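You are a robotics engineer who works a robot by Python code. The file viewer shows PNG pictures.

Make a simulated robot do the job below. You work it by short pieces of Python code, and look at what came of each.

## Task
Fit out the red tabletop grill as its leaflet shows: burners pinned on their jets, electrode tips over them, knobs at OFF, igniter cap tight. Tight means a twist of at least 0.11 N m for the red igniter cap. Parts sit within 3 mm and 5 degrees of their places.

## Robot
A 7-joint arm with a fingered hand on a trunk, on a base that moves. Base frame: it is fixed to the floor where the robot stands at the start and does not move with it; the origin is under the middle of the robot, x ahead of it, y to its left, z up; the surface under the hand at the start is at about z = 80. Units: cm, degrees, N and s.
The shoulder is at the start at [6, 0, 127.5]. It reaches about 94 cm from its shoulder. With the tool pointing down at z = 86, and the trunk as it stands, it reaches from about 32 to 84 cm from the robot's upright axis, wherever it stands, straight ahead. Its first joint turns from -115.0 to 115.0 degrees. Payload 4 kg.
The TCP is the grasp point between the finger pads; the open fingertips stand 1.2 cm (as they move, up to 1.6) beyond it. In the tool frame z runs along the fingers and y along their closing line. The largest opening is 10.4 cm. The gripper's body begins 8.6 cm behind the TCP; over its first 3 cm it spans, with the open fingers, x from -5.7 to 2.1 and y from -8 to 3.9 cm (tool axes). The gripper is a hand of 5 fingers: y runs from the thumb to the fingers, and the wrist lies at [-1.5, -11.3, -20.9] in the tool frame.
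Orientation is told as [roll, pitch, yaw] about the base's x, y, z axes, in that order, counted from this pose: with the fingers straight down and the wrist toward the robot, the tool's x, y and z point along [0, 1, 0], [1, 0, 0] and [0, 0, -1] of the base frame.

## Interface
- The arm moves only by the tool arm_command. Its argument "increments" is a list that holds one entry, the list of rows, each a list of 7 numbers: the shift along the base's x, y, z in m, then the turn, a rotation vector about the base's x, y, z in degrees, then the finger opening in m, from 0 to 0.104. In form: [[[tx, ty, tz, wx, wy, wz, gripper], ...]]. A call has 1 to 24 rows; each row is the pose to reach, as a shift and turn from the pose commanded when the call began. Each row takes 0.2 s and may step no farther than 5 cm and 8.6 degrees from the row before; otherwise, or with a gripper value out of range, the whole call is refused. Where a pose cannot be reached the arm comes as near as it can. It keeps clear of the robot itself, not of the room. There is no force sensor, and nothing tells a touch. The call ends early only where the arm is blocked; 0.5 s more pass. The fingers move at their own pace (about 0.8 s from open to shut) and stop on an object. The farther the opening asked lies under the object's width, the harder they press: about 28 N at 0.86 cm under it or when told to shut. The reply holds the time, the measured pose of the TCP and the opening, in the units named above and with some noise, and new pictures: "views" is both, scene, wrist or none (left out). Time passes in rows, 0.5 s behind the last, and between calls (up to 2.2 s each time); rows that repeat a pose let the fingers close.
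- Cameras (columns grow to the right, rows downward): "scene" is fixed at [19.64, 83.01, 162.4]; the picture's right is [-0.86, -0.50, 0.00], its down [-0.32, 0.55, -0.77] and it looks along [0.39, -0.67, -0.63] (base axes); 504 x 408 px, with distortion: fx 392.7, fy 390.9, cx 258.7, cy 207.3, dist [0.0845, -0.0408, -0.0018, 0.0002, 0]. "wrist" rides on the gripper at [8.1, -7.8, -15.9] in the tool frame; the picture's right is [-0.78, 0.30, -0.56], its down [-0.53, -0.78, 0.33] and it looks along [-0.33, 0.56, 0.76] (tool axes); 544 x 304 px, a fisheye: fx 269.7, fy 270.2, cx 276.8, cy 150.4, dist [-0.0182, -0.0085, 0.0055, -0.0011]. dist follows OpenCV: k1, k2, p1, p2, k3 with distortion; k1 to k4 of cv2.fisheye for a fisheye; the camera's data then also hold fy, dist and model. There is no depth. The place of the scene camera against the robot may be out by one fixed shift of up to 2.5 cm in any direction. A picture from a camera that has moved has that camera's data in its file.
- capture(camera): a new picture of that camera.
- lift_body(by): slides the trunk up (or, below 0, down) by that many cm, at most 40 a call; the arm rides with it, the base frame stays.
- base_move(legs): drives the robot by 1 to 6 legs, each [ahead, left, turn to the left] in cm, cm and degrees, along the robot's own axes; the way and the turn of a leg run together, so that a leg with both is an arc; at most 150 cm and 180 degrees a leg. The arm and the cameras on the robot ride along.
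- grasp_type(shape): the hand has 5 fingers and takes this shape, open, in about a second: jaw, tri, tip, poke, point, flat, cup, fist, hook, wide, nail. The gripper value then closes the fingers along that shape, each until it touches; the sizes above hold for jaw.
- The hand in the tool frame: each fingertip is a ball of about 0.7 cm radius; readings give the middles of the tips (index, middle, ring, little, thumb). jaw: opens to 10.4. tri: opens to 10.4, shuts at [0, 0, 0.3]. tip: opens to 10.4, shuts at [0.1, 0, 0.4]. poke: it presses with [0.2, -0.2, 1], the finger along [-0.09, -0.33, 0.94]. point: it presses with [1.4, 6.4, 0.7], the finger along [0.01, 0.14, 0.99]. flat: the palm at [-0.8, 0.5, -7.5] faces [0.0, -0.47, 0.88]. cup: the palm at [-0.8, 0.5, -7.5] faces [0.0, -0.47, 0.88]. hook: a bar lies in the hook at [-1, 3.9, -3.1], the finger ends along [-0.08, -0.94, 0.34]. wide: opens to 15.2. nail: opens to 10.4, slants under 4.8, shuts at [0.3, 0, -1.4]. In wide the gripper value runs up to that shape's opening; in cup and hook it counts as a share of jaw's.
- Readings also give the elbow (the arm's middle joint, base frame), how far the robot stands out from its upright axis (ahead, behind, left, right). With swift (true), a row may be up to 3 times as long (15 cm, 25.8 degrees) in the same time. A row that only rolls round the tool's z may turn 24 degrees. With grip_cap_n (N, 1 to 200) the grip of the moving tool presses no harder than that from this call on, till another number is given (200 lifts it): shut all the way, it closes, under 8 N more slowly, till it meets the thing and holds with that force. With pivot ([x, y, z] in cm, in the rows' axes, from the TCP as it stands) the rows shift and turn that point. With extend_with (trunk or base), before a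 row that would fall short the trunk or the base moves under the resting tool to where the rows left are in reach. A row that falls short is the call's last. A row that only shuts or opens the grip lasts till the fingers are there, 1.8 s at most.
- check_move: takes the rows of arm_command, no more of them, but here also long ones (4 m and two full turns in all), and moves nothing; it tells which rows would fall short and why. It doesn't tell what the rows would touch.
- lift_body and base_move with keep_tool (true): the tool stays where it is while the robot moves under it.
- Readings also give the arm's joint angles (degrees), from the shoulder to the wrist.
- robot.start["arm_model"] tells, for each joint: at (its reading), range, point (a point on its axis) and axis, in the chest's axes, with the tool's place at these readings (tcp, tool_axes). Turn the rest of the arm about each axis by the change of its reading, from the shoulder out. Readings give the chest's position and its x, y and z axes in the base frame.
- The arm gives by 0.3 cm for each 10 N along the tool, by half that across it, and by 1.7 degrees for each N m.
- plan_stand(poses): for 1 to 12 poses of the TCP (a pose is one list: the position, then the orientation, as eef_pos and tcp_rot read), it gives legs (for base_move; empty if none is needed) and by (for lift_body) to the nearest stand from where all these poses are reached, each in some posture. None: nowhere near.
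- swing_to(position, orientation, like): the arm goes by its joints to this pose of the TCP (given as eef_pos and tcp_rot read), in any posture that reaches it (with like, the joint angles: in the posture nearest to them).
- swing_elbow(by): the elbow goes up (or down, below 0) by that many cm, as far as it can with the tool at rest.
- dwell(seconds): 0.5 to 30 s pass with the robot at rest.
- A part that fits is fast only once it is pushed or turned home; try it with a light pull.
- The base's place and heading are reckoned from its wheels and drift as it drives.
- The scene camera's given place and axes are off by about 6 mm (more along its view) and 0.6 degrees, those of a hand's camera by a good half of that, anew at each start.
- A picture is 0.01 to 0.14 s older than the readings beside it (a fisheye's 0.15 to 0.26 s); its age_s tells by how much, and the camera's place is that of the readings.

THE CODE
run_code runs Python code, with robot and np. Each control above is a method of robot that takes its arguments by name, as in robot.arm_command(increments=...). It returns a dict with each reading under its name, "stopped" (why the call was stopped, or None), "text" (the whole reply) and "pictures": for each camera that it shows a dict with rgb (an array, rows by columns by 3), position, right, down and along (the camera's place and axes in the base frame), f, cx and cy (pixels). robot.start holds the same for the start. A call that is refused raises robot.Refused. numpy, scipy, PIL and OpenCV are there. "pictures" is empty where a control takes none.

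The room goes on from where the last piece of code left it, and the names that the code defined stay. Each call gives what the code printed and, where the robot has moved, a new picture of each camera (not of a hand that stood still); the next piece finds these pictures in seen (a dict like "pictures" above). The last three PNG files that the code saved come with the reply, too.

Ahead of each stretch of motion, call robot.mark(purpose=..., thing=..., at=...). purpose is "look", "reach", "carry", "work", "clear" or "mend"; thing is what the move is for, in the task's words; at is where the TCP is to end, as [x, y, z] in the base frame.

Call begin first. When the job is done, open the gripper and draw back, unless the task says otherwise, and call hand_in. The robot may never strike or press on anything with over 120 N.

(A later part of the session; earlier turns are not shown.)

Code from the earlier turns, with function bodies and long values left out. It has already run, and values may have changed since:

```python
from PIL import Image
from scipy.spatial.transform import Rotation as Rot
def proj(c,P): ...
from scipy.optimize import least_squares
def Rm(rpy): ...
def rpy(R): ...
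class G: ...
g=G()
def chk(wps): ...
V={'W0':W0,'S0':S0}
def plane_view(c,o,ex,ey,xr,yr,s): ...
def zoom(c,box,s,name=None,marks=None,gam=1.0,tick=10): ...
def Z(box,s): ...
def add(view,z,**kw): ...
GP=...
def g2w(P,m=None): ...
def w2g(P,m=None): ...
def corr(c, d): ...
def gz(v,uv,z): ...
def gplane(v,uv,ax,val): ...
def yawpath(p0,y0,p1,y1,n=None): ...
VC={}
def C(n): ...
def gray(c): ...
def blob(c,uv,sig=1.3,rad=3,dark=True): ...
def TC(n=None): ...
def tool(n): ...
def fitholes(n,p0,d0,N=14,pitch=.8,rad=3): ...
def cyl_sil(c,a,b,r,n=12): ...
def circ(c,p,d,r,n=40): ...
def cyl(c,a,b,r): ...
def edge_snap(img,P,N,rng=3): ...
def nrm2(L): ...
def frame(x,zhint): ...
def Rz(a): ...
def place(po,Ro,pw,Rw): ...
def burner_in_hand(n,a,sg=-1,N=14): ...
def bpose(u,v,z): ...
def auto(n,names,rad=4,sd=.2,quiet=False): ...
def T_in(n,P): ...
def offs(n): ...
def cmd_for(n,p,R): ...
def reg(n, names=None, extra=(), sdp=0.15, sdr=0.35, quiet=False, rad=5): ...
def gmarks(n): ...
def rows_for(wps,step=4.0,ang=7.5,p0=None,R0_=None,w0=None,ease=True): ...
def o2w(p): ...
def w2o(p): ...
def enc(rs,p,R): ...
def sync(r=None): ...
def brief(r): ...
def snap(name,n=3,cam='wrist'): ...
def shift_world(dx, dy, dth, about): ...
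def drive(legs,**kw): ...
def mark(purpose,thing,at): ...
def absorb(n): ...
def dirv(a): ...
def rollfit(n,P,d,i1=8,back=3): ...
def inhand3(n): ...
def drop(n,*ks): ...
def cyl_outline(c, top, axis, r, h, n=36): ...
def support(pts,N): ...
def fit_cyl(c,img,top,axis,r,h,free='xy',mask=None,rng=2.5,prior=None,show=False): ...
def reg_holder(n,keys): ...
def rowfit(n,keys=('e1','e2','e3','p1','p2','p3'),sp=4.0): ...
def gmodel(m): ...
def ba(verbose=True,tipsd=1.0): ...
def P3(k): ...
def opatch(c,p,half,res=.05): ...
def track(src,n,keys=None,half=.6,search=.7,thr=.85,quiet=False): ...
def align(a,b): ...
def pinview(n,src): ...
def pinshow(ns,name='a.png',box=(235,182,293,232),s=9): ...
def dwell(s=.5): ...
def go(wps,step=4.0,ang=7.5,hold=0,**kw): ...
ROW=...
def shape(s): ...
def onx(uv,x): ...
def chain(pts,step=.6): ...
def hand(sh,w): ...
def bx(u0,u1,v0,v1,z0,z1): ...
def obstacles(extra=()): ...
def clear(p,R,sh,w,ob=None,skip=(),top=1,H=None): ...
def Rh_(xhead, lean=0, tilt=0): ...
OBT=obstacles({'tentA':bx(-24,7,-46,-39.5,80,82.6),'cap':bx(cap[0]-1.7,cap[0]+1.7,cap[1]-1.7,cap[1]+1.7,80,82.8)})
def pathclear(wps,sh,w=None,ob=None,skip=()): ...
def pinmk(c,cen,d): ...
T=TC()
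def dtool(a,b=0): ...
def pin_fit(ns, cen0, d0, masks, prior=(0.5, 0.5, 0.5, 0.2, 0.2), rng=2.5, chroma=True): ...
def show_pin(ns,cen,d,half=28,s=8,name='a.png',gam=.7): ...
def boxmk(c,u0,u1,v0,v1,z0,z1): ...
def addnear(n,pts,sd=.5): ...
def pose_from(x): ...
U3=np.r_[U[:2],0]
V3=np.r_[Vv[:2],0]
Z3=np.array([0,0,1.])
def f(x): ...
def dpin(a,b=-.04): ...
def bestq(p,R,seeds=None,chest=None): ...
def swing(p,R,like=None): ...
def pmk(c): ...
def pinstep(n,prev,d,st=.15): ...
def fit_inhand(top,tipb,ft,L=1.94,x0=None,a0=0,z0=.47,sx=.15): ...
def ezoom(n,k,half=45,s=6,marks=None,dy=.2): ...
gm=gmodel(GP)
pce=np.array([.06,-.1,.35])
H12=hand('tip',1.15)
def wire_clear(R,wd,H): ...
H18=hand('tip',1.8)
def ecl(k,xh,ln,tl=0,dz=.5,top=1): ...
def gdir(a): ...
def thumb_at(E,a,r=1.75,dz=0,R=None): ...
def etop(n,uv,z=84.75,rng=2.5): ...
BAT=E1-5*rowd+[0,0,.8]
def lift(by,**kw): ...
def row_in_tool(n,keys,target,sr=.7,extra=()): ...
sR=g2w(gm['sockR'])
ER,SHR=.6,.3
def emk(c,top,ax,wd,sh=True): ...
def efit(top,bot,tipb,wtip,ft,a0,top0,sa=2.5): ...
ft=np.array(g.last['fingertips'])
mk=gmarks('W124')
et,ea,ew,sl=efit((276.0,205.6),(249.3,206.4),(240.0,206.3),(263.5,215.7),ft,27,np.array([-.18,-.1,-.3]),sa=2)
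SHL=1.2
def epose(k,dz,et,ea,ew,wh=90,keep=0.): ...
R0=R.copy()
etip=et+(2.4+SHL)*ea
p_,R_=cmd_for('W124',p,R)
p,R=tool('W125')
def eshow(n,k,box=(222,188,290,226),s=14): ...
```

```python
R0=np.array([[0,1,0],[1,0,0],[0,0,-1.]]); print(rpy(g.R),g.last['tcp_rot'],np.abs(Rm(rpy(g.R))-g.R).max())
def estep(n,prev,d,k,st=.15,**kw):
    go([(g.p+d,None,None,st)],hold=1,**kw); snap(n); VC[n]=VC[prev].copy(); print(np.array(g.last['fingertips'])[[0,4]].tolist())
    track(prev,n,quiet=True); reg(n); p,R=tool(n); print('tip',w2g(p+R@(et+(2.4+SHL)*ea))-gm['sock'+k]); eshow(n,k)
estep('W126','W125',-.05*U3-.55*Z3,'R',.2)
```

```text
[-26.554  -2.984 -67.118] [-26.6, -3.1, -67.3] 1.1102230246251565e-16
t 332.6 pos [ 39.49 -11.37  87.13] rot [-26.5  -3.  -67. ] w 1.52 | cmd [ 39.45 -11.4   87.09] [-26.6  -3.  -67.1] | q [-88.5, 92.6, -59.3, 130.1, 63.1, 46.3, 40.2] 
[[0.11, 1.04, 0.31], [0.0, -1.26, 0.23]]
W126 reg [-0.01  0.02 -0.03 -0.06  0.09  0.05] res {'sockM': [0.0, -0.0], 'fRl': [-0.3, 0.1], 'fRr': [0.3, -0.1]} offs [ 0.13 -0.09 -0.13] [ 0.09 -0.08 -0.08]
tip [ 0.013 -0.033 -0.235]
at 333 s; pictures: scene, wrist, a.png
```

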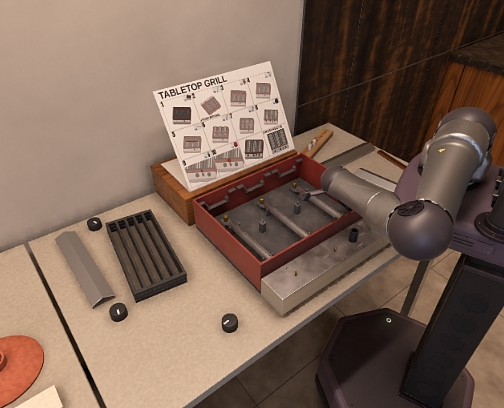

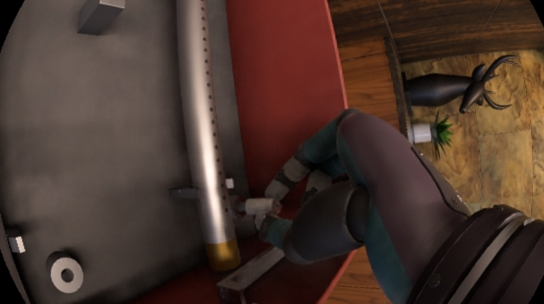

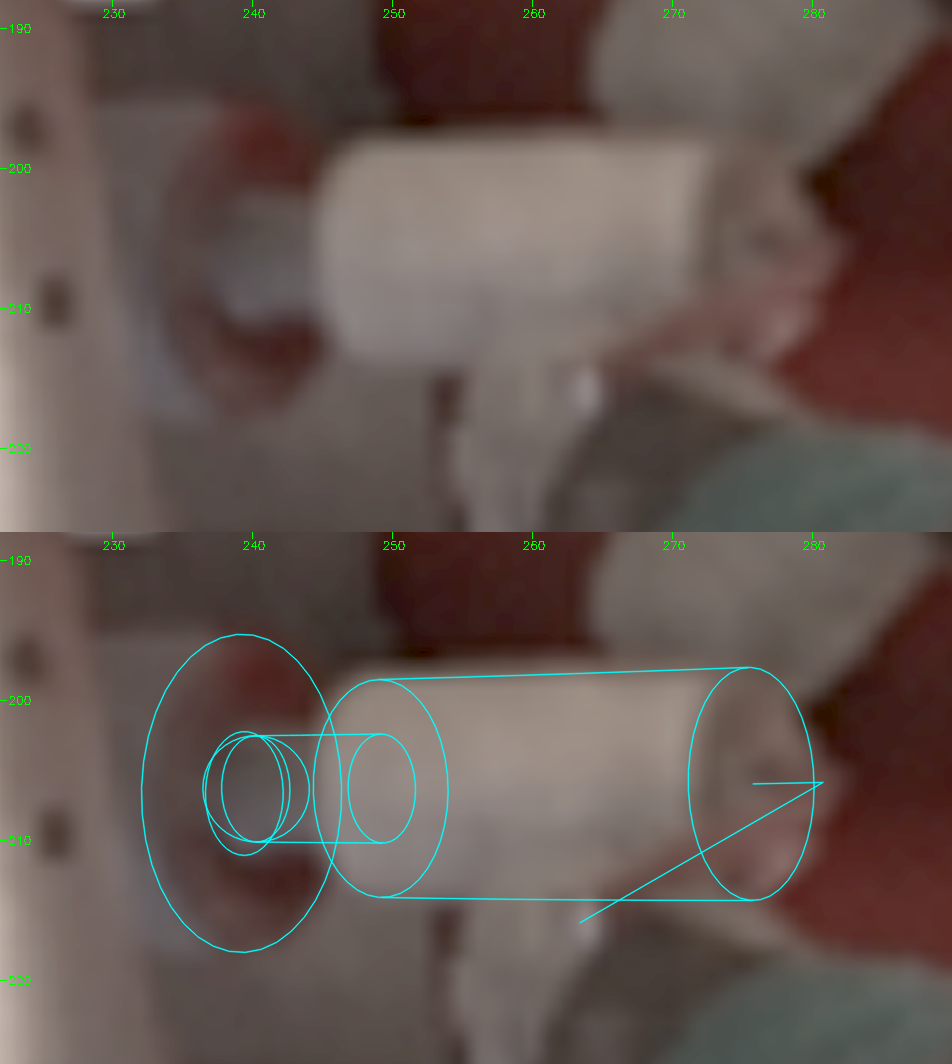

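```python
estep('W127','W126',-.4*Z3,'R',.15)
```

```text
t 333.9 pos [ 39.38 -11.44  86.67] rot [-26.5  -3.  -67. ] w 1.52 | cmd [ 39.45 -11.4   86.69] [-26.6  -3.  -67.1] | q [-88.3, 93.0, -58.5, 129.8, 63.6, 45.9, 40.5] 
[[0.11, 1.04, 0.31], [0.0, -1.26, 0.23]]
W127 reg [-0.04  0.1  -0.09 -0.15  0.1   0.01] res {'sockM': [0.0, -0.0], 'fRl': [-0.5, 0.3], 'fRr': [0.5, -0.2]} offs [ 0.17 -0.06 -0.05] [ 0.02 -0.11 -0.03]
tip [-0.011 -0.069 -0.723]
at 334 s; pictures: scene, wrist, a.png
```

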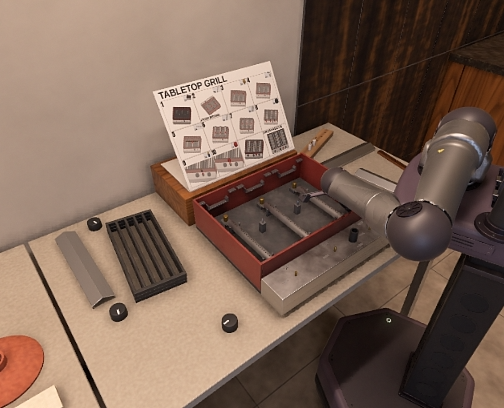

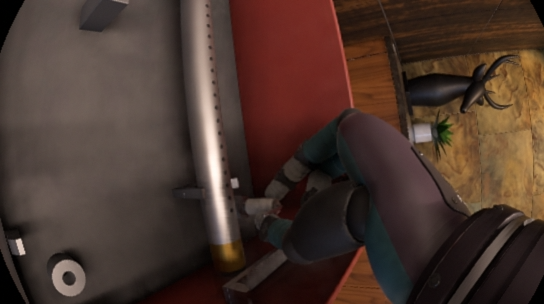

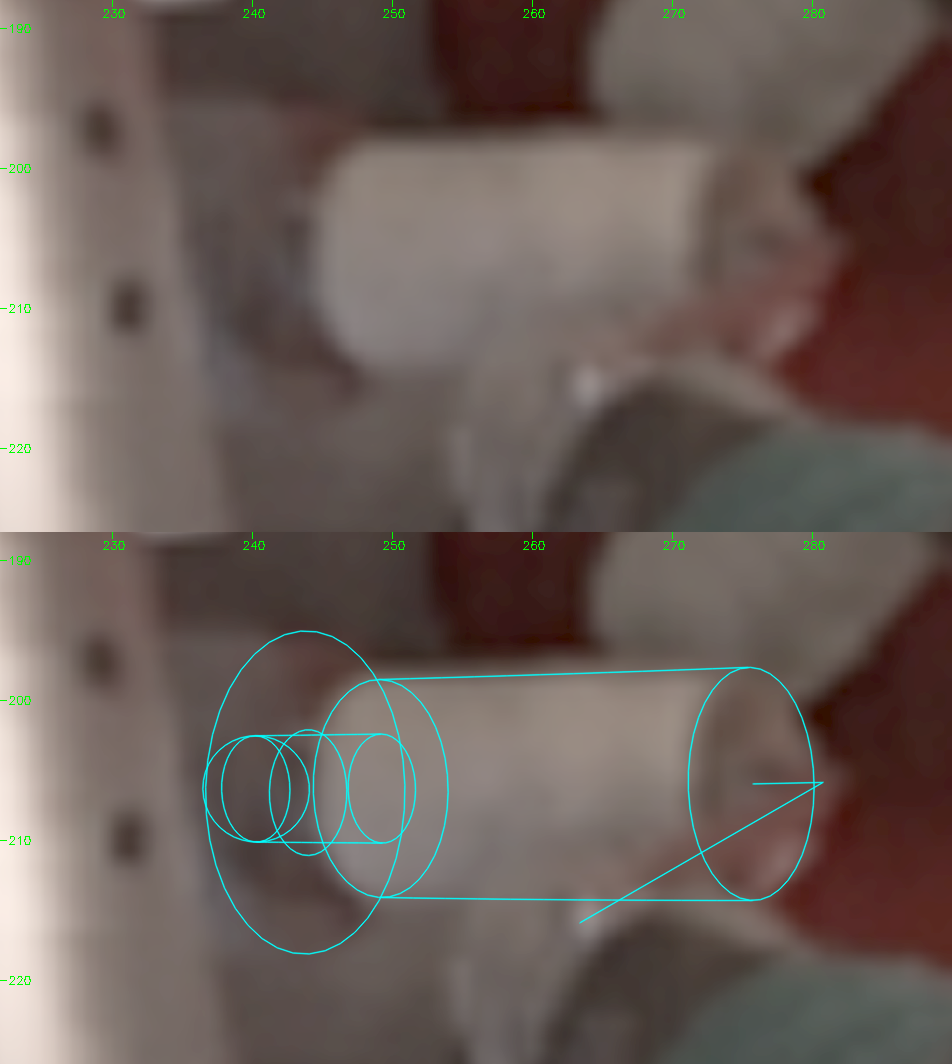

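```python
mark('work','electrode',g.p-.6*Z3)
estep('W128','W127',-.6*Z3+.03*V3,'R',.15)
```

```text
t 335.4 pos [ 39.45 -11.39  86.05] rot [-26.5  -3.  -67.1] w 1.31 | cmd [ 39.46 -11.37  86.09] [-26.6  -3.  -67.1] | q [-88.1, 93.4, -57.9, 129.4, 63.9, 45.6, 40.9] 
[[0.06, 1.2, 0.38], [-0.03, -1.25, 0.16]]
W128 reg [ 0.02 -0.01  0.06 -0.03  0.16  0.07] res {'sockM': [0.0, -0.0], 'fRl': [-0.2, 0.0], 'fRr': [0.2, 0.0]} offs [ 0.17 -0.05 -0.24] [ 0.24 -0.09 -0.12]
tip [-0.001 -0.057 -1.134]
at 335 s; pictures: scene, wrist, a.png
```

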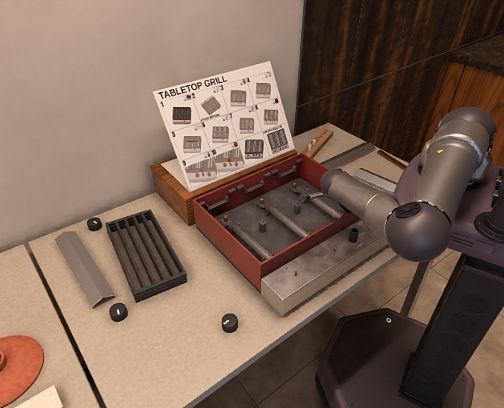

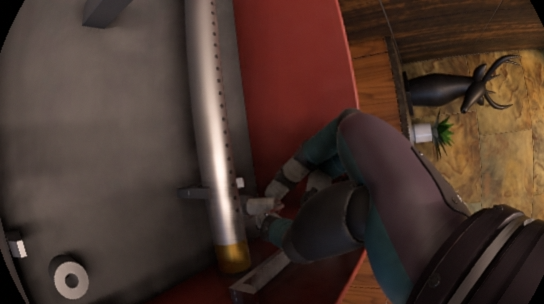

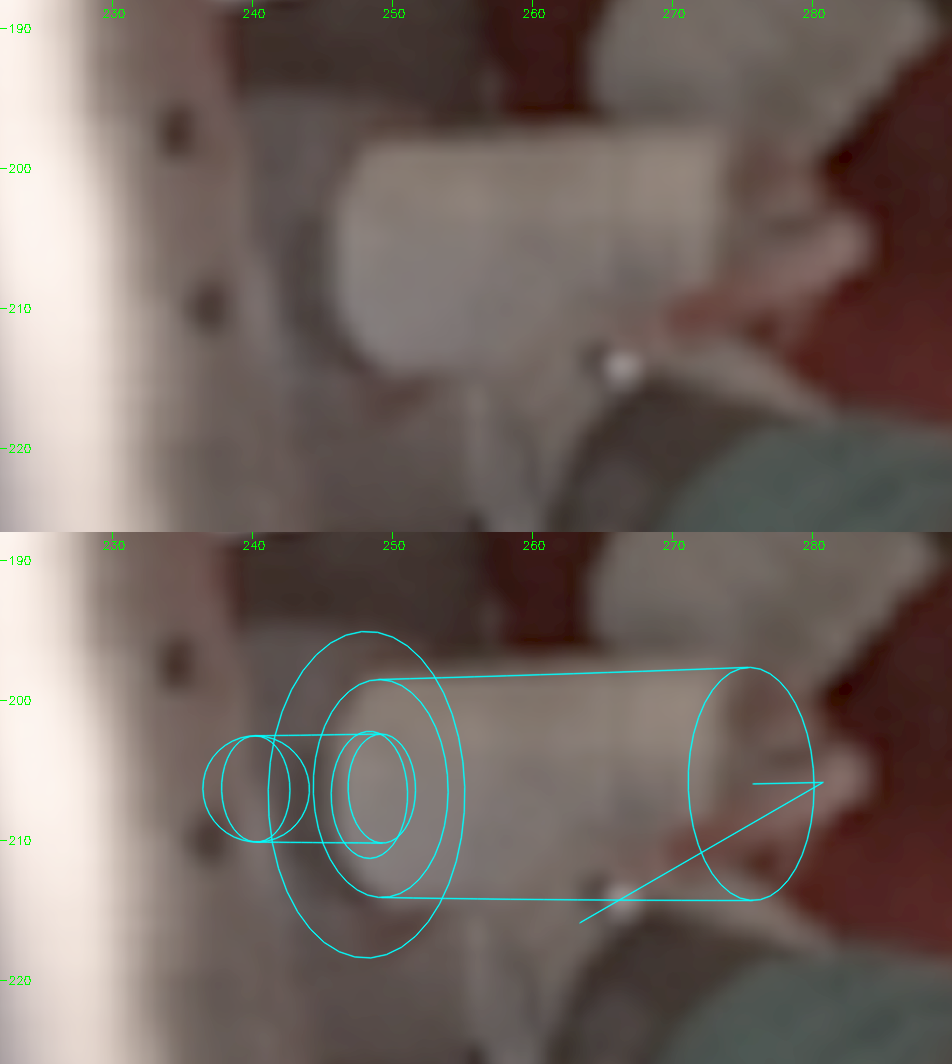

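```python
go([(None,None,0)],grip_cap_n=14); print(np.array(g.last['fingertips'])[[0,4]].tolist())
estep('W129','W128',-.5*Z3,'R',.15)
```

```text
t 336.2 pos [ 39.35 -11.27  86.02] rot [-26.5  -3.  -67.1] w 1.21 | cmd [ 39.46 -11.37  86.09] [-26.6  -3.  -67.1] | q [-88.2, 93.4, -57.7, 129.3, 64.0, 45.6, 41.0] 
[[0.14, 1.02, 0.29], [-0.01, -1.03, 0.16]]
t 337.6 pos [ 39.39 -11.25  85.77] rot [-26.4  -3.  -67.1] w 1.26 | cmd [ 39.46 -11.37  85.59] [-26.6  -3.  -67.1] | q [-88.0, 93.6, -57.5, 129.1, 64.1, 45.5, 41.2] 
[[0.14, 1.02, 0.29], [-0.01, -1.03, 0.16]]
W129 reg [ 0.01 -0.01  0.13  0.08  0.22 -0.01] res {'sockM': [0.1, -0.0], 'fRl': [-0.7, -0.0], 'fRr': [0.6, 0.1]} offs [ 0.21 -0.09 -0.42] [ 0.33 -0.09 -0.21]
tip [-0.058 -0.043 -1.447]
at 338 s; pictures: scene, wrist, a.png
```

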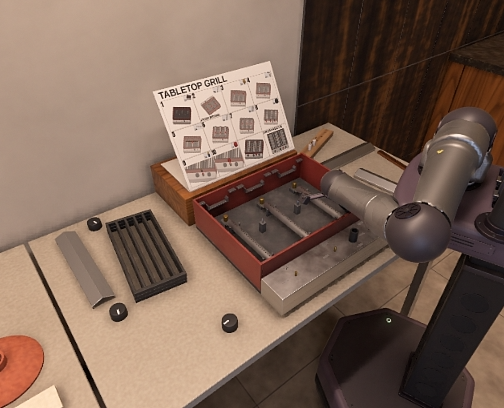

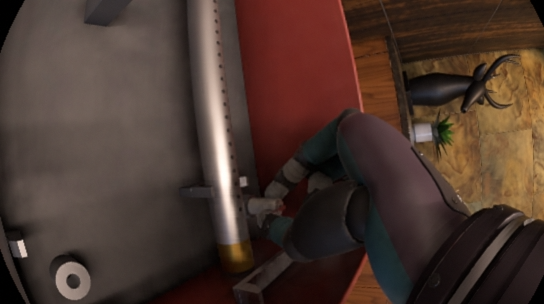

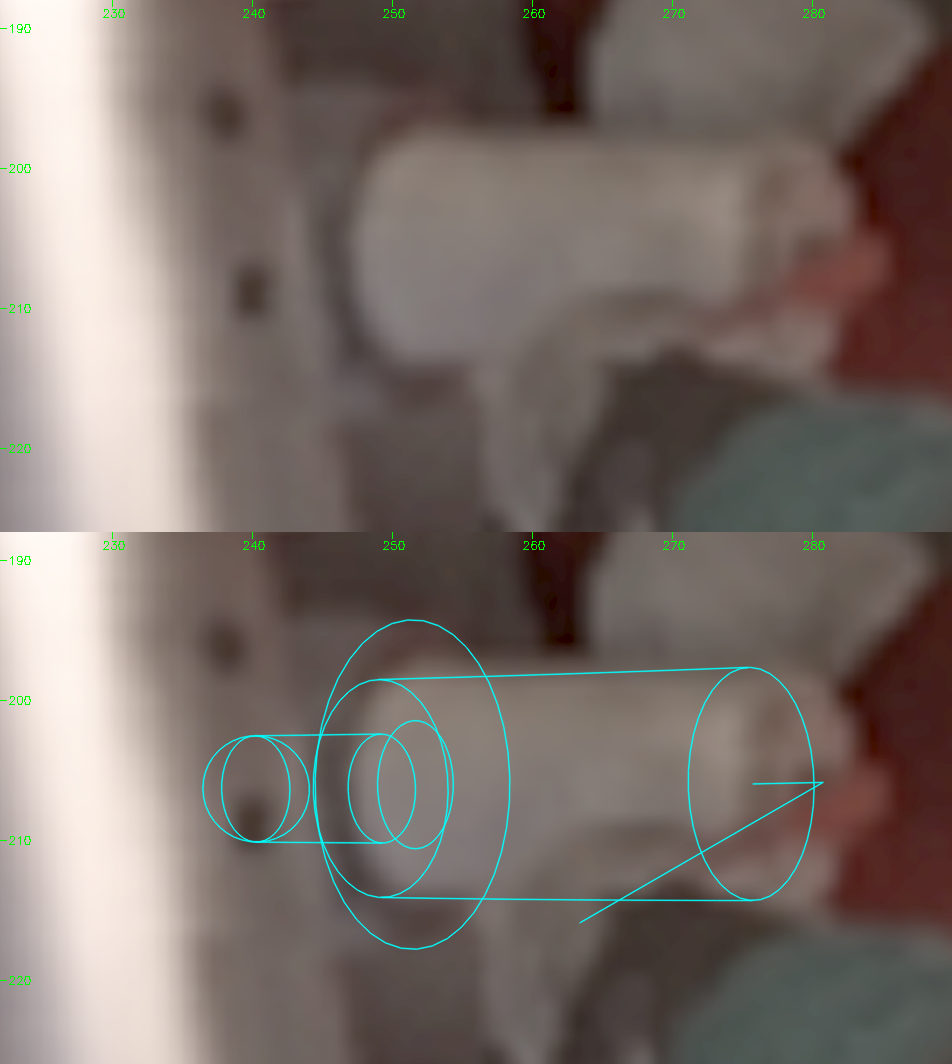

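```python
go([(g.p-.22*Z3,None,None,.15)]); snap('W130'); VC['W130']=VC['W129'].copy()
estep('W131','W129',.75*Z3,'R',.2,grip_cap_n=7)
track('W129','W130',quiet=True); reg('W130')
def eseat(n,k,wh=90,s=14,box=None,gam=.55):
    c=C(n); top=g2w(gm['sock'+k])+2.4*Z3; u=proj(c,top-.8*Z3); box=box or (int(u[0])-34,int(u[1])-19,int(u[0])+34,int(u[1])+19)
    return zoom(V[n],box,s,gam=gam,marks=emk(c,top,-Z3,gdir(wh),False))
Image.fromarray(np.vstack([eseat('W130','R'),eseat('W131','R')])).save('b.png')
```

```text
t 338.4 pos [ 39.44 -11.41  85.86] rot [-26.4  -3.4 -67.2] w 1.3 | cmd [ 39.46 -11.37  85.37] [-26.6  -3.  -67.1] | q [-88.1, 93.7, -57.3, 129.0, 64.0, 45.5, 41.6] 
t 339.9 pos [ 39.35 -11.33  85.99] rot [-26.5  -3.1 -67.1] w 1.06 | cmd [ 39.46 -11.37  86.12] [-26.6  -3.  -67.1] | q [-88.1, 93.3, -57.6, 129.2, 63.7, 45.5, 41.4] 
[[0.04, 1.06, 0.42], [0.08, -1.18, 0.21]]
W131 reg [-0.01  0.07 -0.01 -0.04  0.14 -0.04] res {'sockM': [0.0, -0.0], 'fRl': [-0.6, 0.1], 'fRr': [0.6, -0.1]} offs [ 0.23 -0.05 -0.05] [ 0.2  -0.12 -0.06]
tip [-0.063 -0.075 -1.289]
W130 reg [ 0.04  0.18 -0.01 -0.01  0.14 -0.26] res {'sockM': [0.1, 0.0], 'fRl': [-0.8, 0.0], 'fRr': [0.7, -0.1]} offs [ 0.24 -0.07 -0.59] [ 0.28 -0.1  -0.13]
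at 340 s; pictures: scene, wrist, a.png, b.png
```

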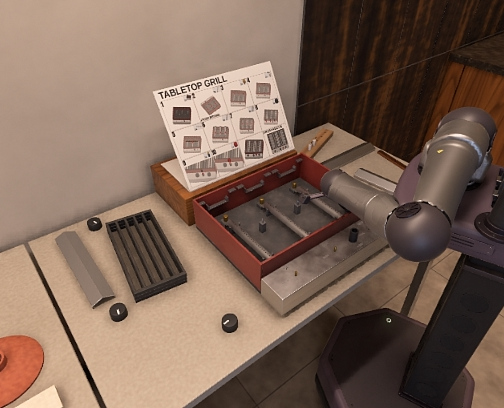

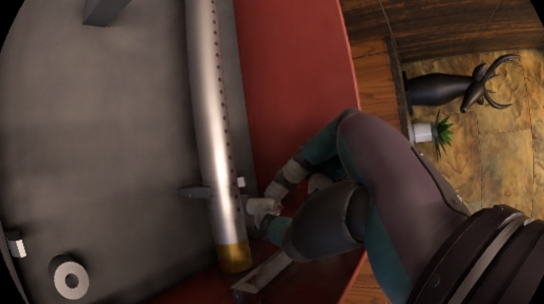

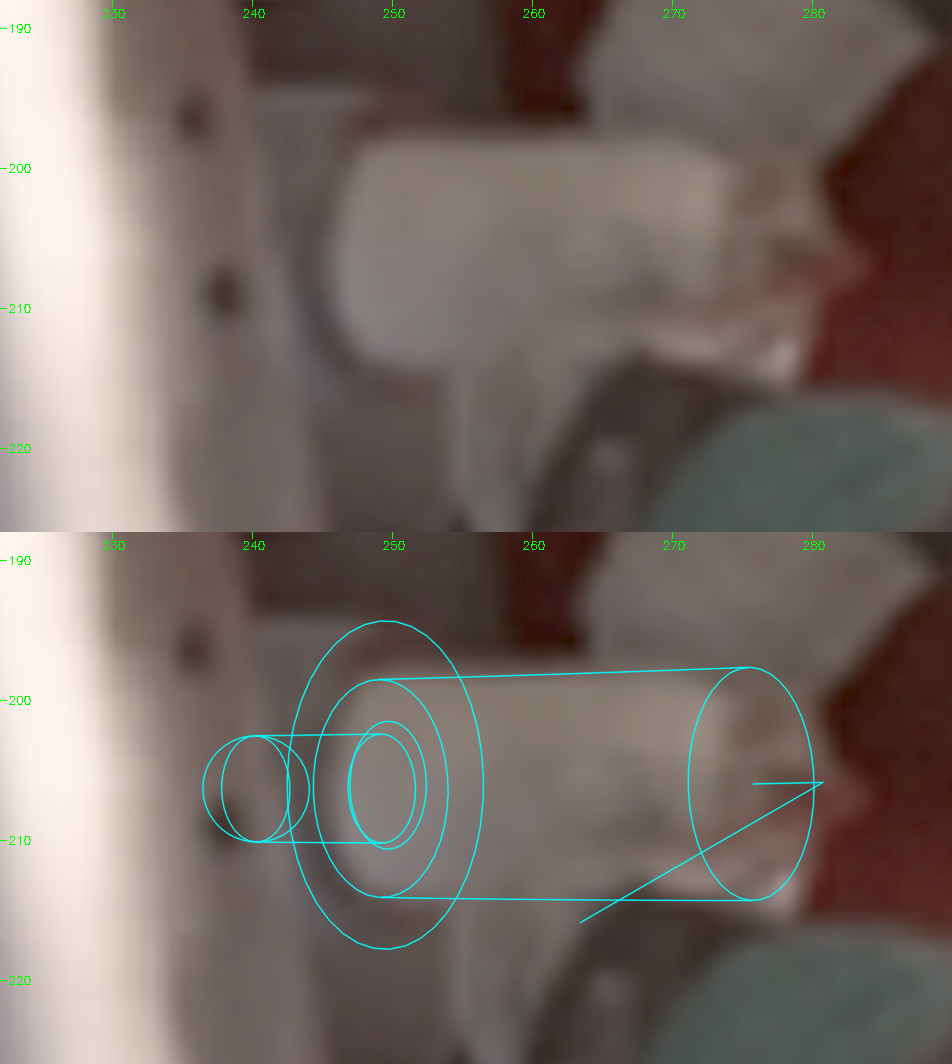

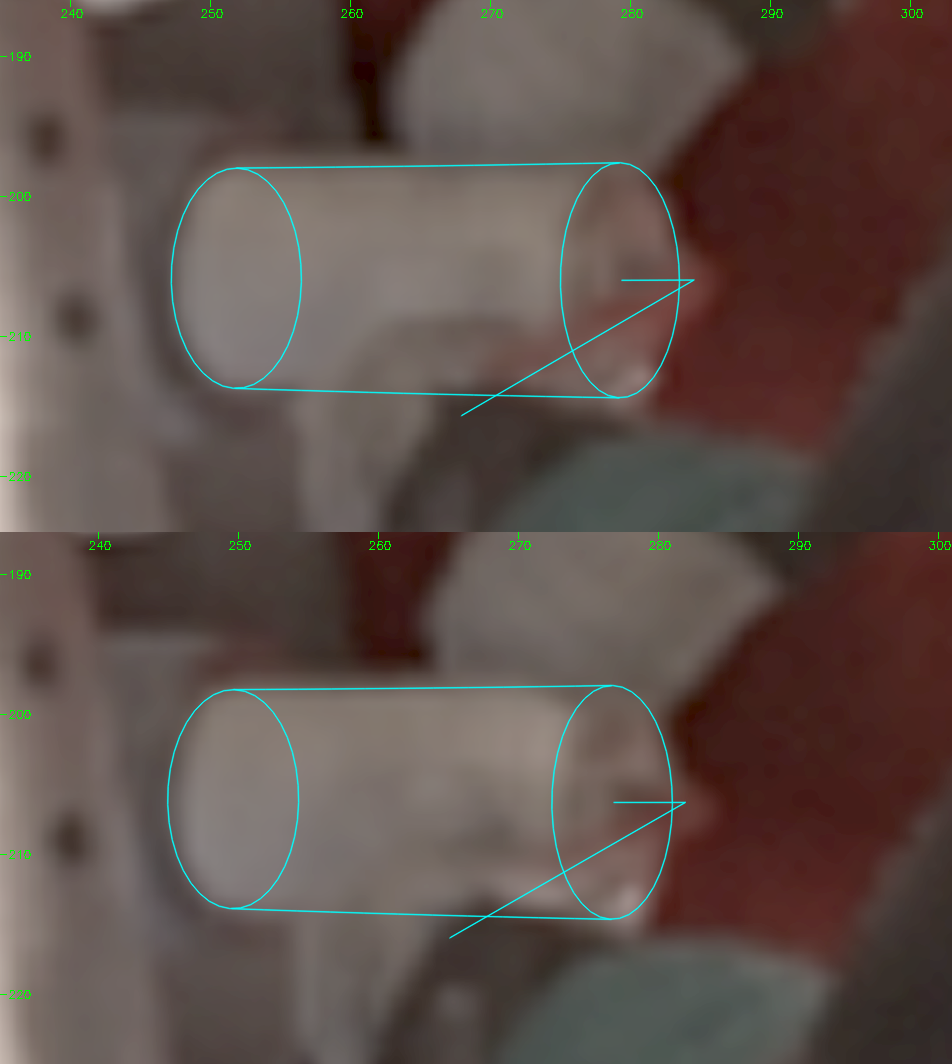

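```python
go([(g.p+.25*Z3,None,None,.15)],hold=1); snap('W132'); VC['W132']=VC['W131'].copy(); track('W129','W132',quiet=True); reg('W132')
go([(None,None,1.9)]); snap('W133'); VC['W133']=VC['W131'].copy(); track('W129','W133',quiet=True); reg('W133')
Image.fromarray(np.vstack([eseat('W132','R'),eseat('W133','R')])).save('b.png')
```

```text
t 341.1 pos [ 39.4  -11.38  86.43] rot [-26.5  -3.1 -67.1] w 1.08 | cmd [ 39.46 -11.37  86.37] [-26.6  -3.  -67.1] | q [-88.2, 93.0, -57.9, 129.5, 63.5, 45.5, 41.2] 
W132 reg [-0.02  0.1   0.13 -0.01  0.16 -0.12] res {'sockM': [0.1, -0.0], 'fRl': [-1.0, -0.0], 'fRr': [0.7, 0.1]} offs [ 0.22 -0.05 -0.01] [ 0.27 -0.13 -0.11]
t 342.5 pos [ 39.41 -11.39  86.42] rot [-26.4  -3.3 -67.1] w 1.93 | cmd [ 39.46 -11.37  86.37] [-26.6  -3.  -67.1] | q [-88.2, 93.1, -57.9, 129.5, 63.4, 45.5, 41.2] 
W133 reg [-0.01  0.1   0.15 -0.    0.18 -0.11] res {'sockM': [0.1, -0.0], 'fRl': [-0.9, 0.0], 'fRr': [0.6, 0.0]} offs [ 0.22 -0.02 -0.01] [ 0.33 -0.11 -0.1 ]
at 343 s; pictures: scene, wrist, b.png
```

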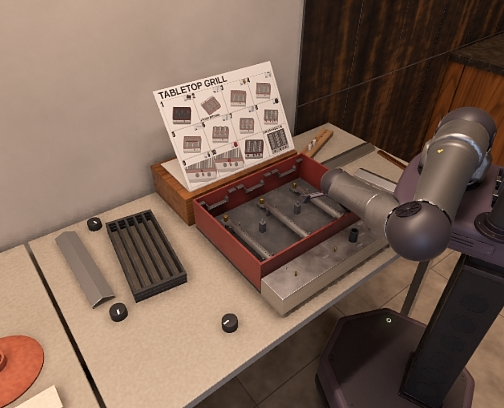

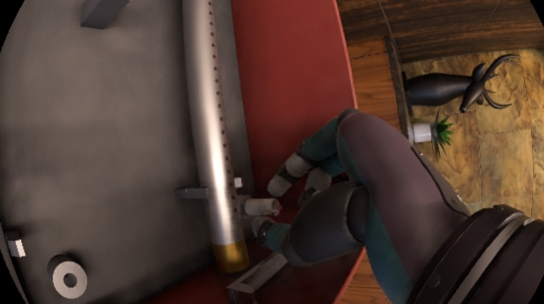

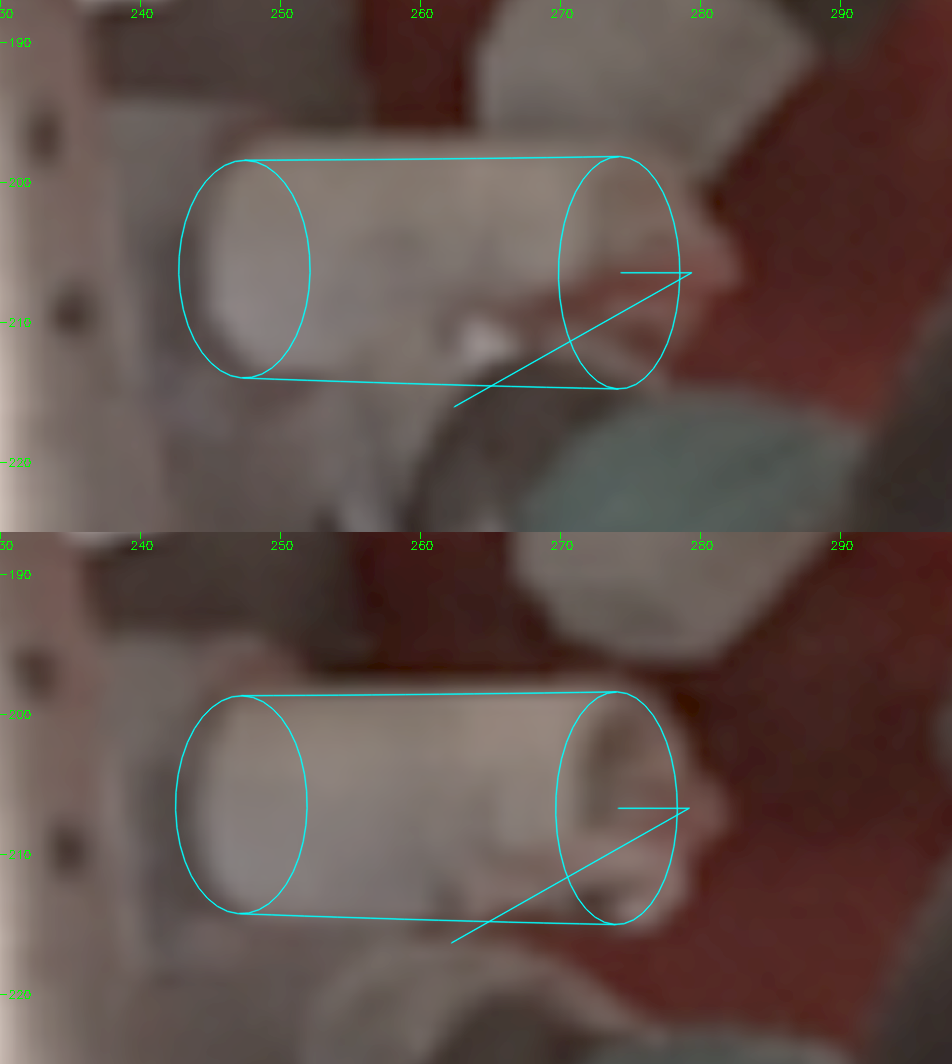

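```python
snap('W134',n=10); VC['W134']=VC['W133'].copy()
im=V['W134']['rgb'].astype(float); sub=im[190:228,238:292]; lo,hi=np.percentile(sub,1),np.percentile(sub,99.8)
im2=np.clip((im-lo)/(hi-lo)*255,0,255).astype(np.uint8)
ch_=np.clip((im[...,0]-im[...,1])/(im.sum(2)+30)*3000,0,255).astype(np.uint8)
Image.fromarray(np.vstack([zoom(im2,(238,190,292,224),16,tick=5),zoom(np.dstack([ch_]*3),(238,190,292,224),16,tick=5)])).save('a.png')
```

```text
at 343 s; pictures: a.png
```

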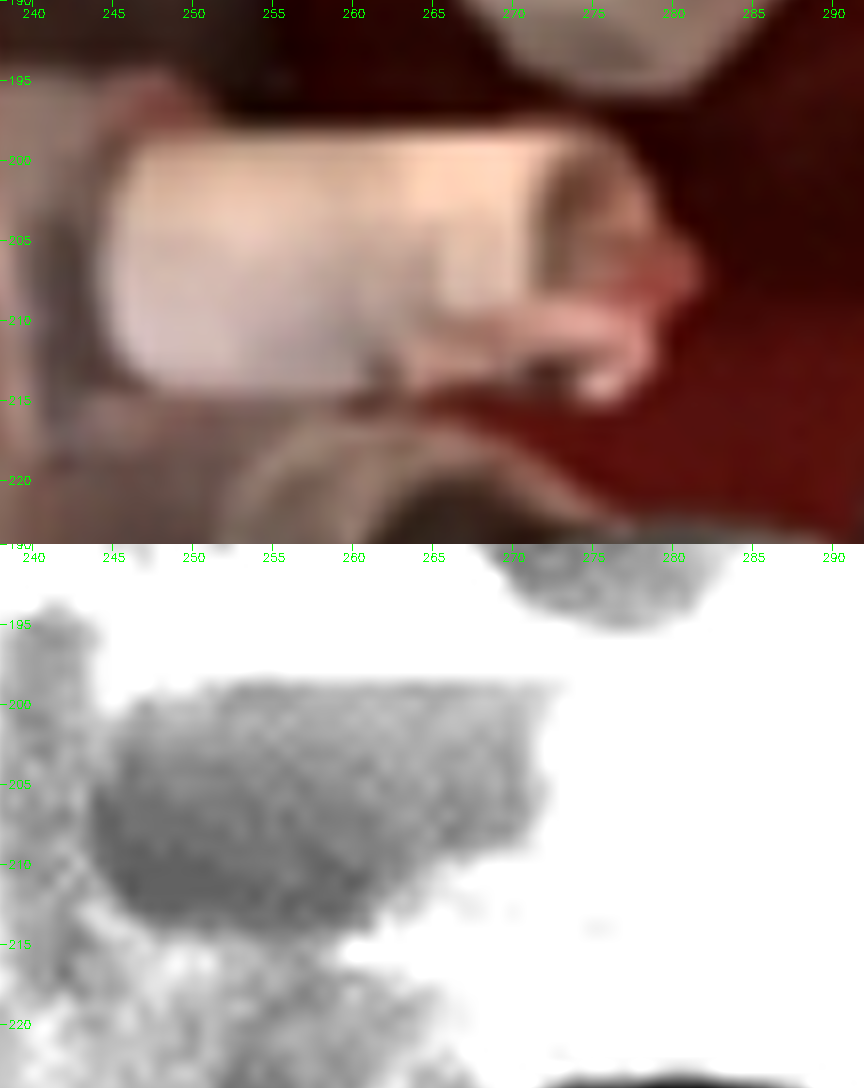

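```python
def twist(P,ang,n=3,dz=0):
    p0,R0_=g.p.copy(),g.R.copy(); return [(P+Rz(a)@(p0-P)+dz*a/ang*Z3,Rz(a)@R0_,None) for a in np.linspace(0,ang,n+1)[1:]]
mark('work','electrode',g.p)
go([(g.p-.15*Z3,None,None,.2)]); go([(None,None,0)],grip_cap_n=6); print(np.array(g.last['fingertips'])[[0,4]].tolist())
Pc=sR+offs('W133')[0]; Pc[2]=g.p[2]
go(twist(Pc,7,2),ang=3,hold=1); snap('W135'); VC['W135']=VC['W133'].copy()
go([(None,None,1.9)]); snap('W136',n=8); VC['W136']=VC['W133'].copy()
for n in('W135','W136'): track('W124',n,quiet=True); reg(n)
def enh(n,box):
    im=V[n]['rgb'].astype(float); sub=im[box[1]:box[3],box[0]:box[2]]; lo,hi=np.percentile(sub,1),np.percentile(sub,99.8)
    return np.clip((im-lo)/(hi-lo)*255,0,255).astype(np.uint8)
bx_=(238,190,292,224)
Image.fromarray(np.vstack([zoom(enh(n,bx_),bx_,16,tick=5,marks=[m for a in(85,90) for m in emk(C(n),sR+2.4*Z3,-Z3,gdir(a),False)[-1:]]) for n in('W135','W136')])).save('a.png')
```

```text
t 343.4 pos [ 39.44 -11.48  86.06] rot [-26.4  -3.3 -67.1] w 1.92 | cmd [ 39.46 -11.37  86.22] [-26.6  -3.  -67.1] | q [-88.0, 93.2, -57.7, 129.4, 63.6, 45.4, 41.2] 
t 344.9 pos [ 39.39 -11.44  86.05] rot [-26.4  -3.3 -67.1] w 0.71 | cmd [ 39.46 -11.37  86.22] [-26.6  -3.  -67.1] | q [-88.2, 93.2, -57.7, 129.4, 63.6, 45.4, 41.3] 
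[[0.14, 1.22, 0.43], [-0.07, -1.08, 0.27]]
t 346.3 pos [ 39.52 -11.34  86.18] rot [-26.3  -3.2 -60.2] w 0.82 | cmd [ 39.48 -11.37  86.22] [-26.6  -3.  -60.1] | q [-89.2, 90.1, -54.7, 131.7, 63.9, 37.3, 38.1] 
t 347.7 pos [ 39.39 -11.5   86.14] rot [-26.4  -3.2 -60.2] w 1.91 | cmd [ 39.48 -11.37  86.22] [-26.6  -3.  -60.1] | q [-89.1, 90.2, -54.7, 131.6, 63.8, 37.3, 38.1] 
W135 reg [-0.09 -0.04  0.09 -0.07  0.19  0.16] res {'sockM': [0.0, -0.1], 'fRl': [-0.9, 0.2], 'fRr': [0.8, -0.0]} offs [ 0.16 -0.04  0.05] [0.29 0.32 0.18]
W136 reg [-0.15  0.08  0.1  -0.05  0.09 -0.01] res {'sockM': [0.1, -0.0], 'fRl': [-1.3, 0.4], 'fRr': [0.8, -0.2]} offs [0.15 0.04 0.05] [0.22 0.06 0.  ]
at 348 s; pictures: scene, wrist, a.png
```

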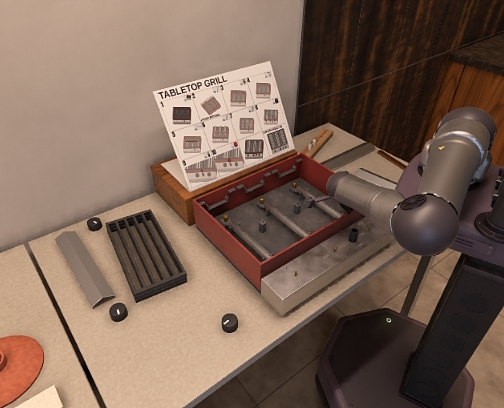

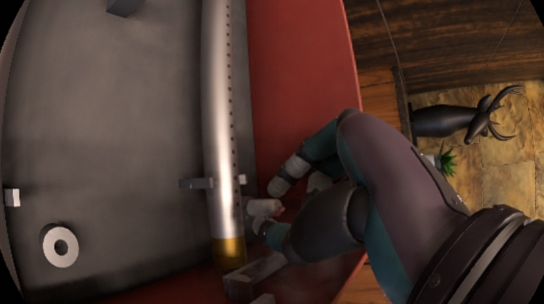

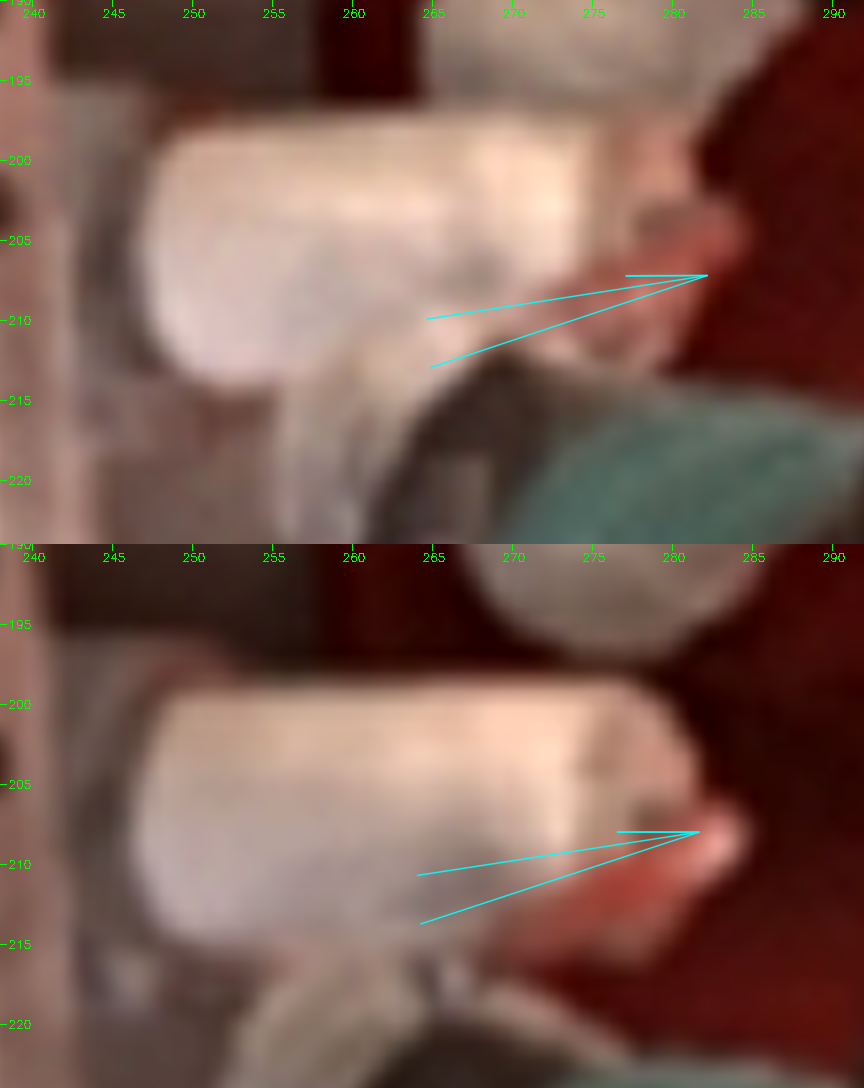

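```python
go(twist(Pc,-7,1),hold=0); go([(None,None,0)],grip_cap_n=3.5); print(np.array(g.last['fingertips'])[[0,4]].tolist())
go([(g.p-.3*Z3,None,None,.15)]); snap('W137',n=8); VC['W137']=VC['W131'].copy(); track('W124','W137',quiet=True); reg('W137')
def wshow(ns,k,angs=(85,90,95)):
    ims=[]
    for n in ns:
        top=g2w(gm['sock'+k])+2.4*Z3; u=proj(C(n),top); b=(int(u[0])-38,int(u[1])-16,int(u[0])+16,int(u[1])+18)
        ims.append(zoom(enh(n,b),b,16,tick=5,marks=[m for a in angs for m in emk(C(n),top,-Z3,gdir(a),False)[-1:]]+[circ(C(n),top,Z3,ER)]))
    Image.fromarray(np.vstack(ims)).save('a.png')
wshow(['W137'],'R')
```

```text
t 349.0 pos [ 39.34 -11.47  86.19] rot [-26.5  -3.1 -67.1] w 2.13 | cmd [ 39.46 -11.37  86.22] [-26.6  -3.  -67.1] | q [-86.7, 91.1, -56.6, 129.3, 61.1, 43.2, 43.0] 
t 350.4 pos [ 39.52 -11.53  86.27] rot [-26.5  -3.1 -67.1] w 0.55 | cmd [ 39.46 -11.37  86.22] [-26.6  -3.  -67.1] | q [-86.7, 91.1, -56.6, 129.3, 61.1, 43.2, 43.0] 
[[0.11, 0.96, 0.51], [-0.01, -1.32, 0.36]]
t 351.4 pos [ 39.55 -11.36  85.9 ] rot [-26.5  -3.1 -67.1] w 0.53 | cmd [ 39.46 -11.37  85.92] [-26.6  -3.  -67.1] | q [-86.6, 91.3, -56.4, 129.1, 61.1, 43.1, 43.2] 
W137 reg [ 0.07  0.07 -0.1  -0.09  0.12 -0.05] res {'sockM': [-0.0, 0.0], 'fRl': [-0.1, 0.1], 'fRr': [0.2, -0.1]} offs [ 0.2  -0.03 -0.26] [ 0.29 -0.13  0.  ]
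at 351 s; pictures: scene, wrist, a.png
```

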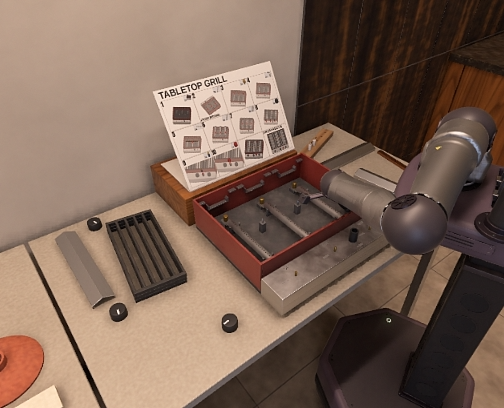

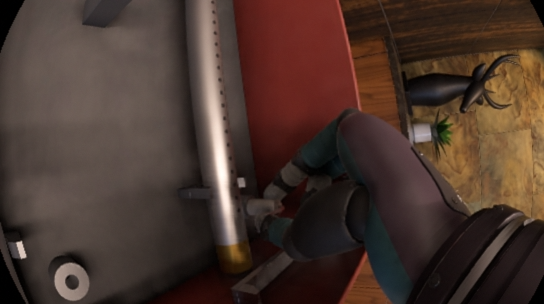

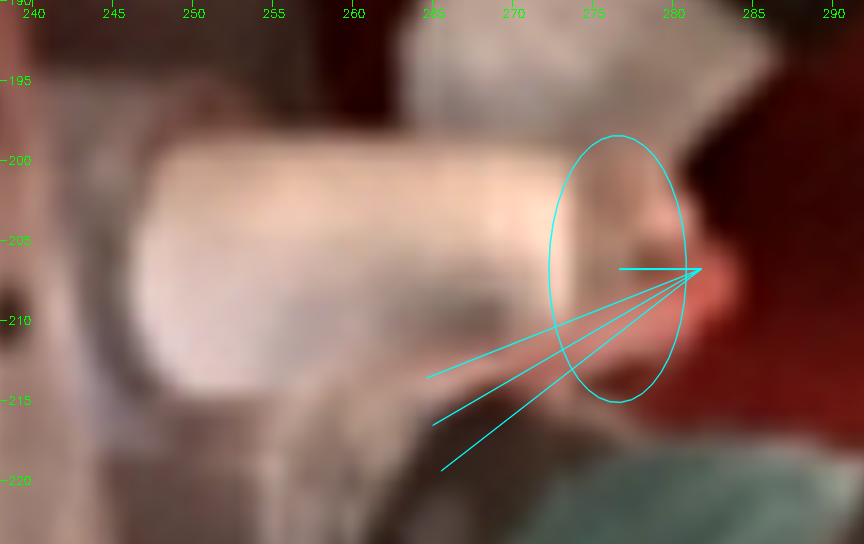

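```python
go([(None,None,1.9)]); mark('clear','electrode',g.p+3*Z3)
go([(g.p+2.5*Z3+.3*U3+.4*V3,None,2.2,1)],hold=1); snap('W138',n=8); VC['W138']=VC['W124'].copy(); track('W124','W138',quiet=True); reg('W138'); wshow(['W138'],'R')
```

```text
t 352.9 pos [ 39.47 -11.48  85.94] rot [-26.5  -3.1 -67.1] w 2.0 | cmd [ 39.46 -11.37  85.92] [-26.6  -3.  -67.1] | q [-86.6, 91.4, -56.2, 129.0, 61.3, 43.1, 43.3] 
t 354.0 pos [ 39.85 -11.2   88.39] rot [-26.5  -3.1 -67.1] w 2.15 | cmd [ 39.89 -11.11  88.42] [-26.6  -3.  -67.1] | q [-87.3, 88.8, -60.2, 130.3, 57.7, 45.0, 42.6] 
W138 reg [-0.05  0.09  0.02 -0.09  0.01 -0.05] res {'sockM': [0.0, -0.0], 'fRl': [-0.4, 0.1], 'fRr': [0.3, -0.1]} offs [ 0.21 -0.15  0.18] [ 0.13 -0.14  0.04]
at 354 s; pictures: scene, wrist, a.png
```

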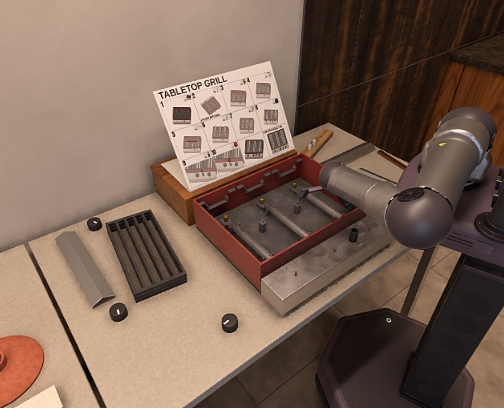

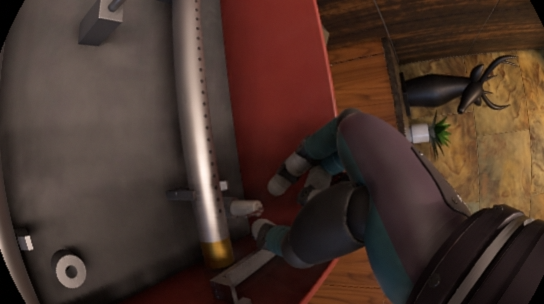

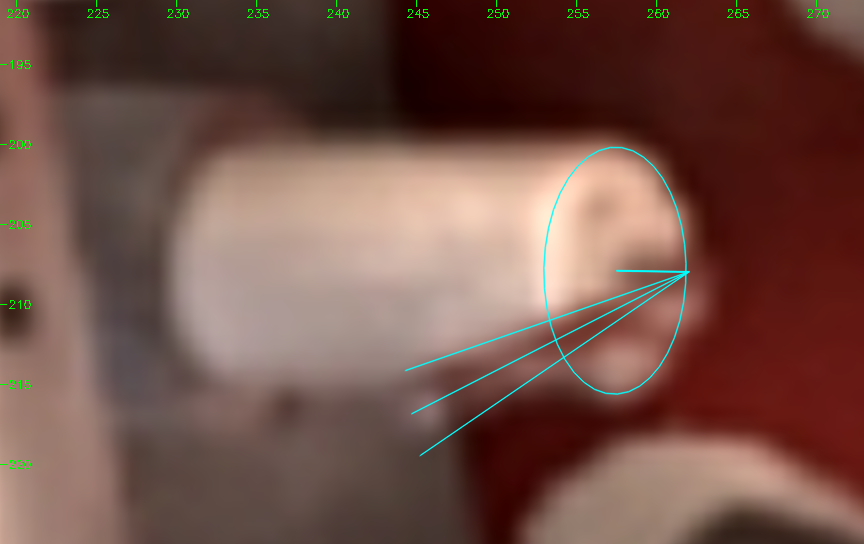

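```python
HE=.65
def ecl2(k,xh,ln,tl=-3.3):
    R=Rh_(xh,ln,tl); out=[]
    for dz,H in((0,H12),(0,H18),(.6,H12),(1.5,H12),(3,H18)):
        P=g2w(gm['sock'+k])+(2.4-HE+dz)*Z3; out.append(clear(P-R@pce,R,'tip',0,OBT,H=H,skip=('sock'+k,)))
    c=min(out); return round(float(c[0]),2),c[1],c[2],round(float(wire_clear(Rh_(xh,ln,0),V3,H12)),2)
for a in[(204,0),(208,0),(212,0),(206,5),(210,-8),(215,-10),(325,30),(330,30),(335,30),(325,35),(330,35),(335,35),(335,25),(340,25)]: print(a,ecl2('M',*a))
ch=np.array(g.last['chest position'])
for xh,ln in((208,0),(332,32)):
  for dz in(0,8):
    R=Rh_(xh,ln,0); Rk=Rh_(xh-90+291,ln,0)
    print(xh,dz,[bestq(g2w(gm['sock'+k])+1.8*Z3,R,chest=ch+[0,0,dz]) for k in 'ML'],bestq(ROW['e3'],Rk,chest=ch+[0,0,dz]))
```

```text
(204, 0) (0.13, 'index', 'burnM', 0.06)
(208, 0) (0.16, 'index', 'tlFM', 0.19)
(212, 0) (-0.0, 'index', 'tlFM', 0.3)
(206, 5) (0.1, 'index', 'tlFM', 0.2)
(210, -8) (0.19, 'index', 'burnM', 0.15)
(215, -10) (0.16, 'index', 'tlFM', 0.27)
(325, 30) (-0.07, 'ring', 'glFM1', 0.27)
(330, 30) (0.09, 'ring', 'glFM1', 0.2)
(335, 30) (0.27, 'ring', 'glFM1', 0.12)
(325, 35) (0.29, 'ring', 'glFM1', 0.31)
(330, 35) (0.46, 'thumb', 'burnM', 0.24)
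(335, 35) (0.37, 'thumb', 'burnM', 0.17)
(335, 25) (-0.13, 'ring', 'glFM1', 0.08)
(340, 25) (0.04, 'ring', 'glFM1', -0.01)
208 0 [(25, array([  34.,   59.,   32.,  127.,   32.,   14., -142.])), (37, array([-46.,  59., -30., 115., -80., -59.,  22.]))] (74, array([ 26.,  68., -15.,  76., -51.,   8.,  83.]))
208 8 [(33, array([-32.,  77., -32., 119., -74., -70.,  -5.])), (44, array([-54.,  79., -37., 108., -65., -70.,  20.]))] (67, array([ 22.,  81., -21.,  69., -49.,   4.,  91.]))
332 0 [(45, array([-30.,  62., -20., 101.,  24.,  70., 122.])), (30, array([-42.,  70., -24.,  81.,  35.,  85., 132.]))] (42, array([ 32.,  83., -39.,  61., -80., -73.,   8.]))
332 8 [(50, array([-28.,  75., -18.,  94.,  28.,  65., 121.])), (30, array([  7.,  97.,  57.,  73., 134., -85.,   1.]))] (44, array([ 34.,  94., -39.,  51., -74., -71.,   7.]))
at 354 s; pictures: none, as the robot has not moved
```

```python
ROW.update(e2=ROW['e1']+4*np.r_[dirv(-89.3),0],e3=ROW['e1']+8*np.r_[dirv(-89.3),0]); HE=.6
Rk=Rh_(49,0,0); pk=ROW['e2']-HE*Z3-Rk@pce+np.array([-.1,-.1,-.05])
mark('reach','electrode',pk)
lift(8)
wps=[(g.p+[3,-3,2],Rh_(45,20,0),2.8),([56,-33,97],Rh_(49,5,0),None),(pk+[-1.5,1.5,7],Rk,None),(pk+2.6*Z3,None,None,2.5)]
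o=pathclear(wps,'tip'); r=chk(wps+[(pk,None)])
if 'every row' in r['text'] and min(a[0][0] for a in o)>.4:
    go(wps,hold=1); snap('W139'); c=C('W139')
    zoom(V['W139'],(130,130,330,290),5,'a.png',gam=.8,marks=sum([emk(c,ROW[e],-Z3,gdir(291),False) for e in('e2','e3')],[])+cyl(c,BAT,BAT-3.2*Z3,.7)+[circ(c,ROW['e1']-2.4*Z3,Z3,.35)])
```

```text
None [12.86, -7.79, 128.38]
t 355.5 pos [ 39.91 -11.05  96.22] rot [-26.5  -3.2 -67. ] w 2.15 | cmd [ 39.91 -11.05  96.22] [-26.5  -3.2 -67. ] | q [-87.4, 89.6, -59.8, 130.0, 58.7, 45.2, 42.4] 
min clear -2.28 ('cam', 'leaflet') row 26 of 27
every row is in reach
fingertips at the last pose, as now bent (base frame): [[69.3, -46.0, 84.2], [67.7, -44.5, 89.3], [66.0, -45.0, 90.2], [65.0, -45.4, 90.8], [67.7, -42.8, 84.3]]
at 355 s; pictures: scene, wrist
```

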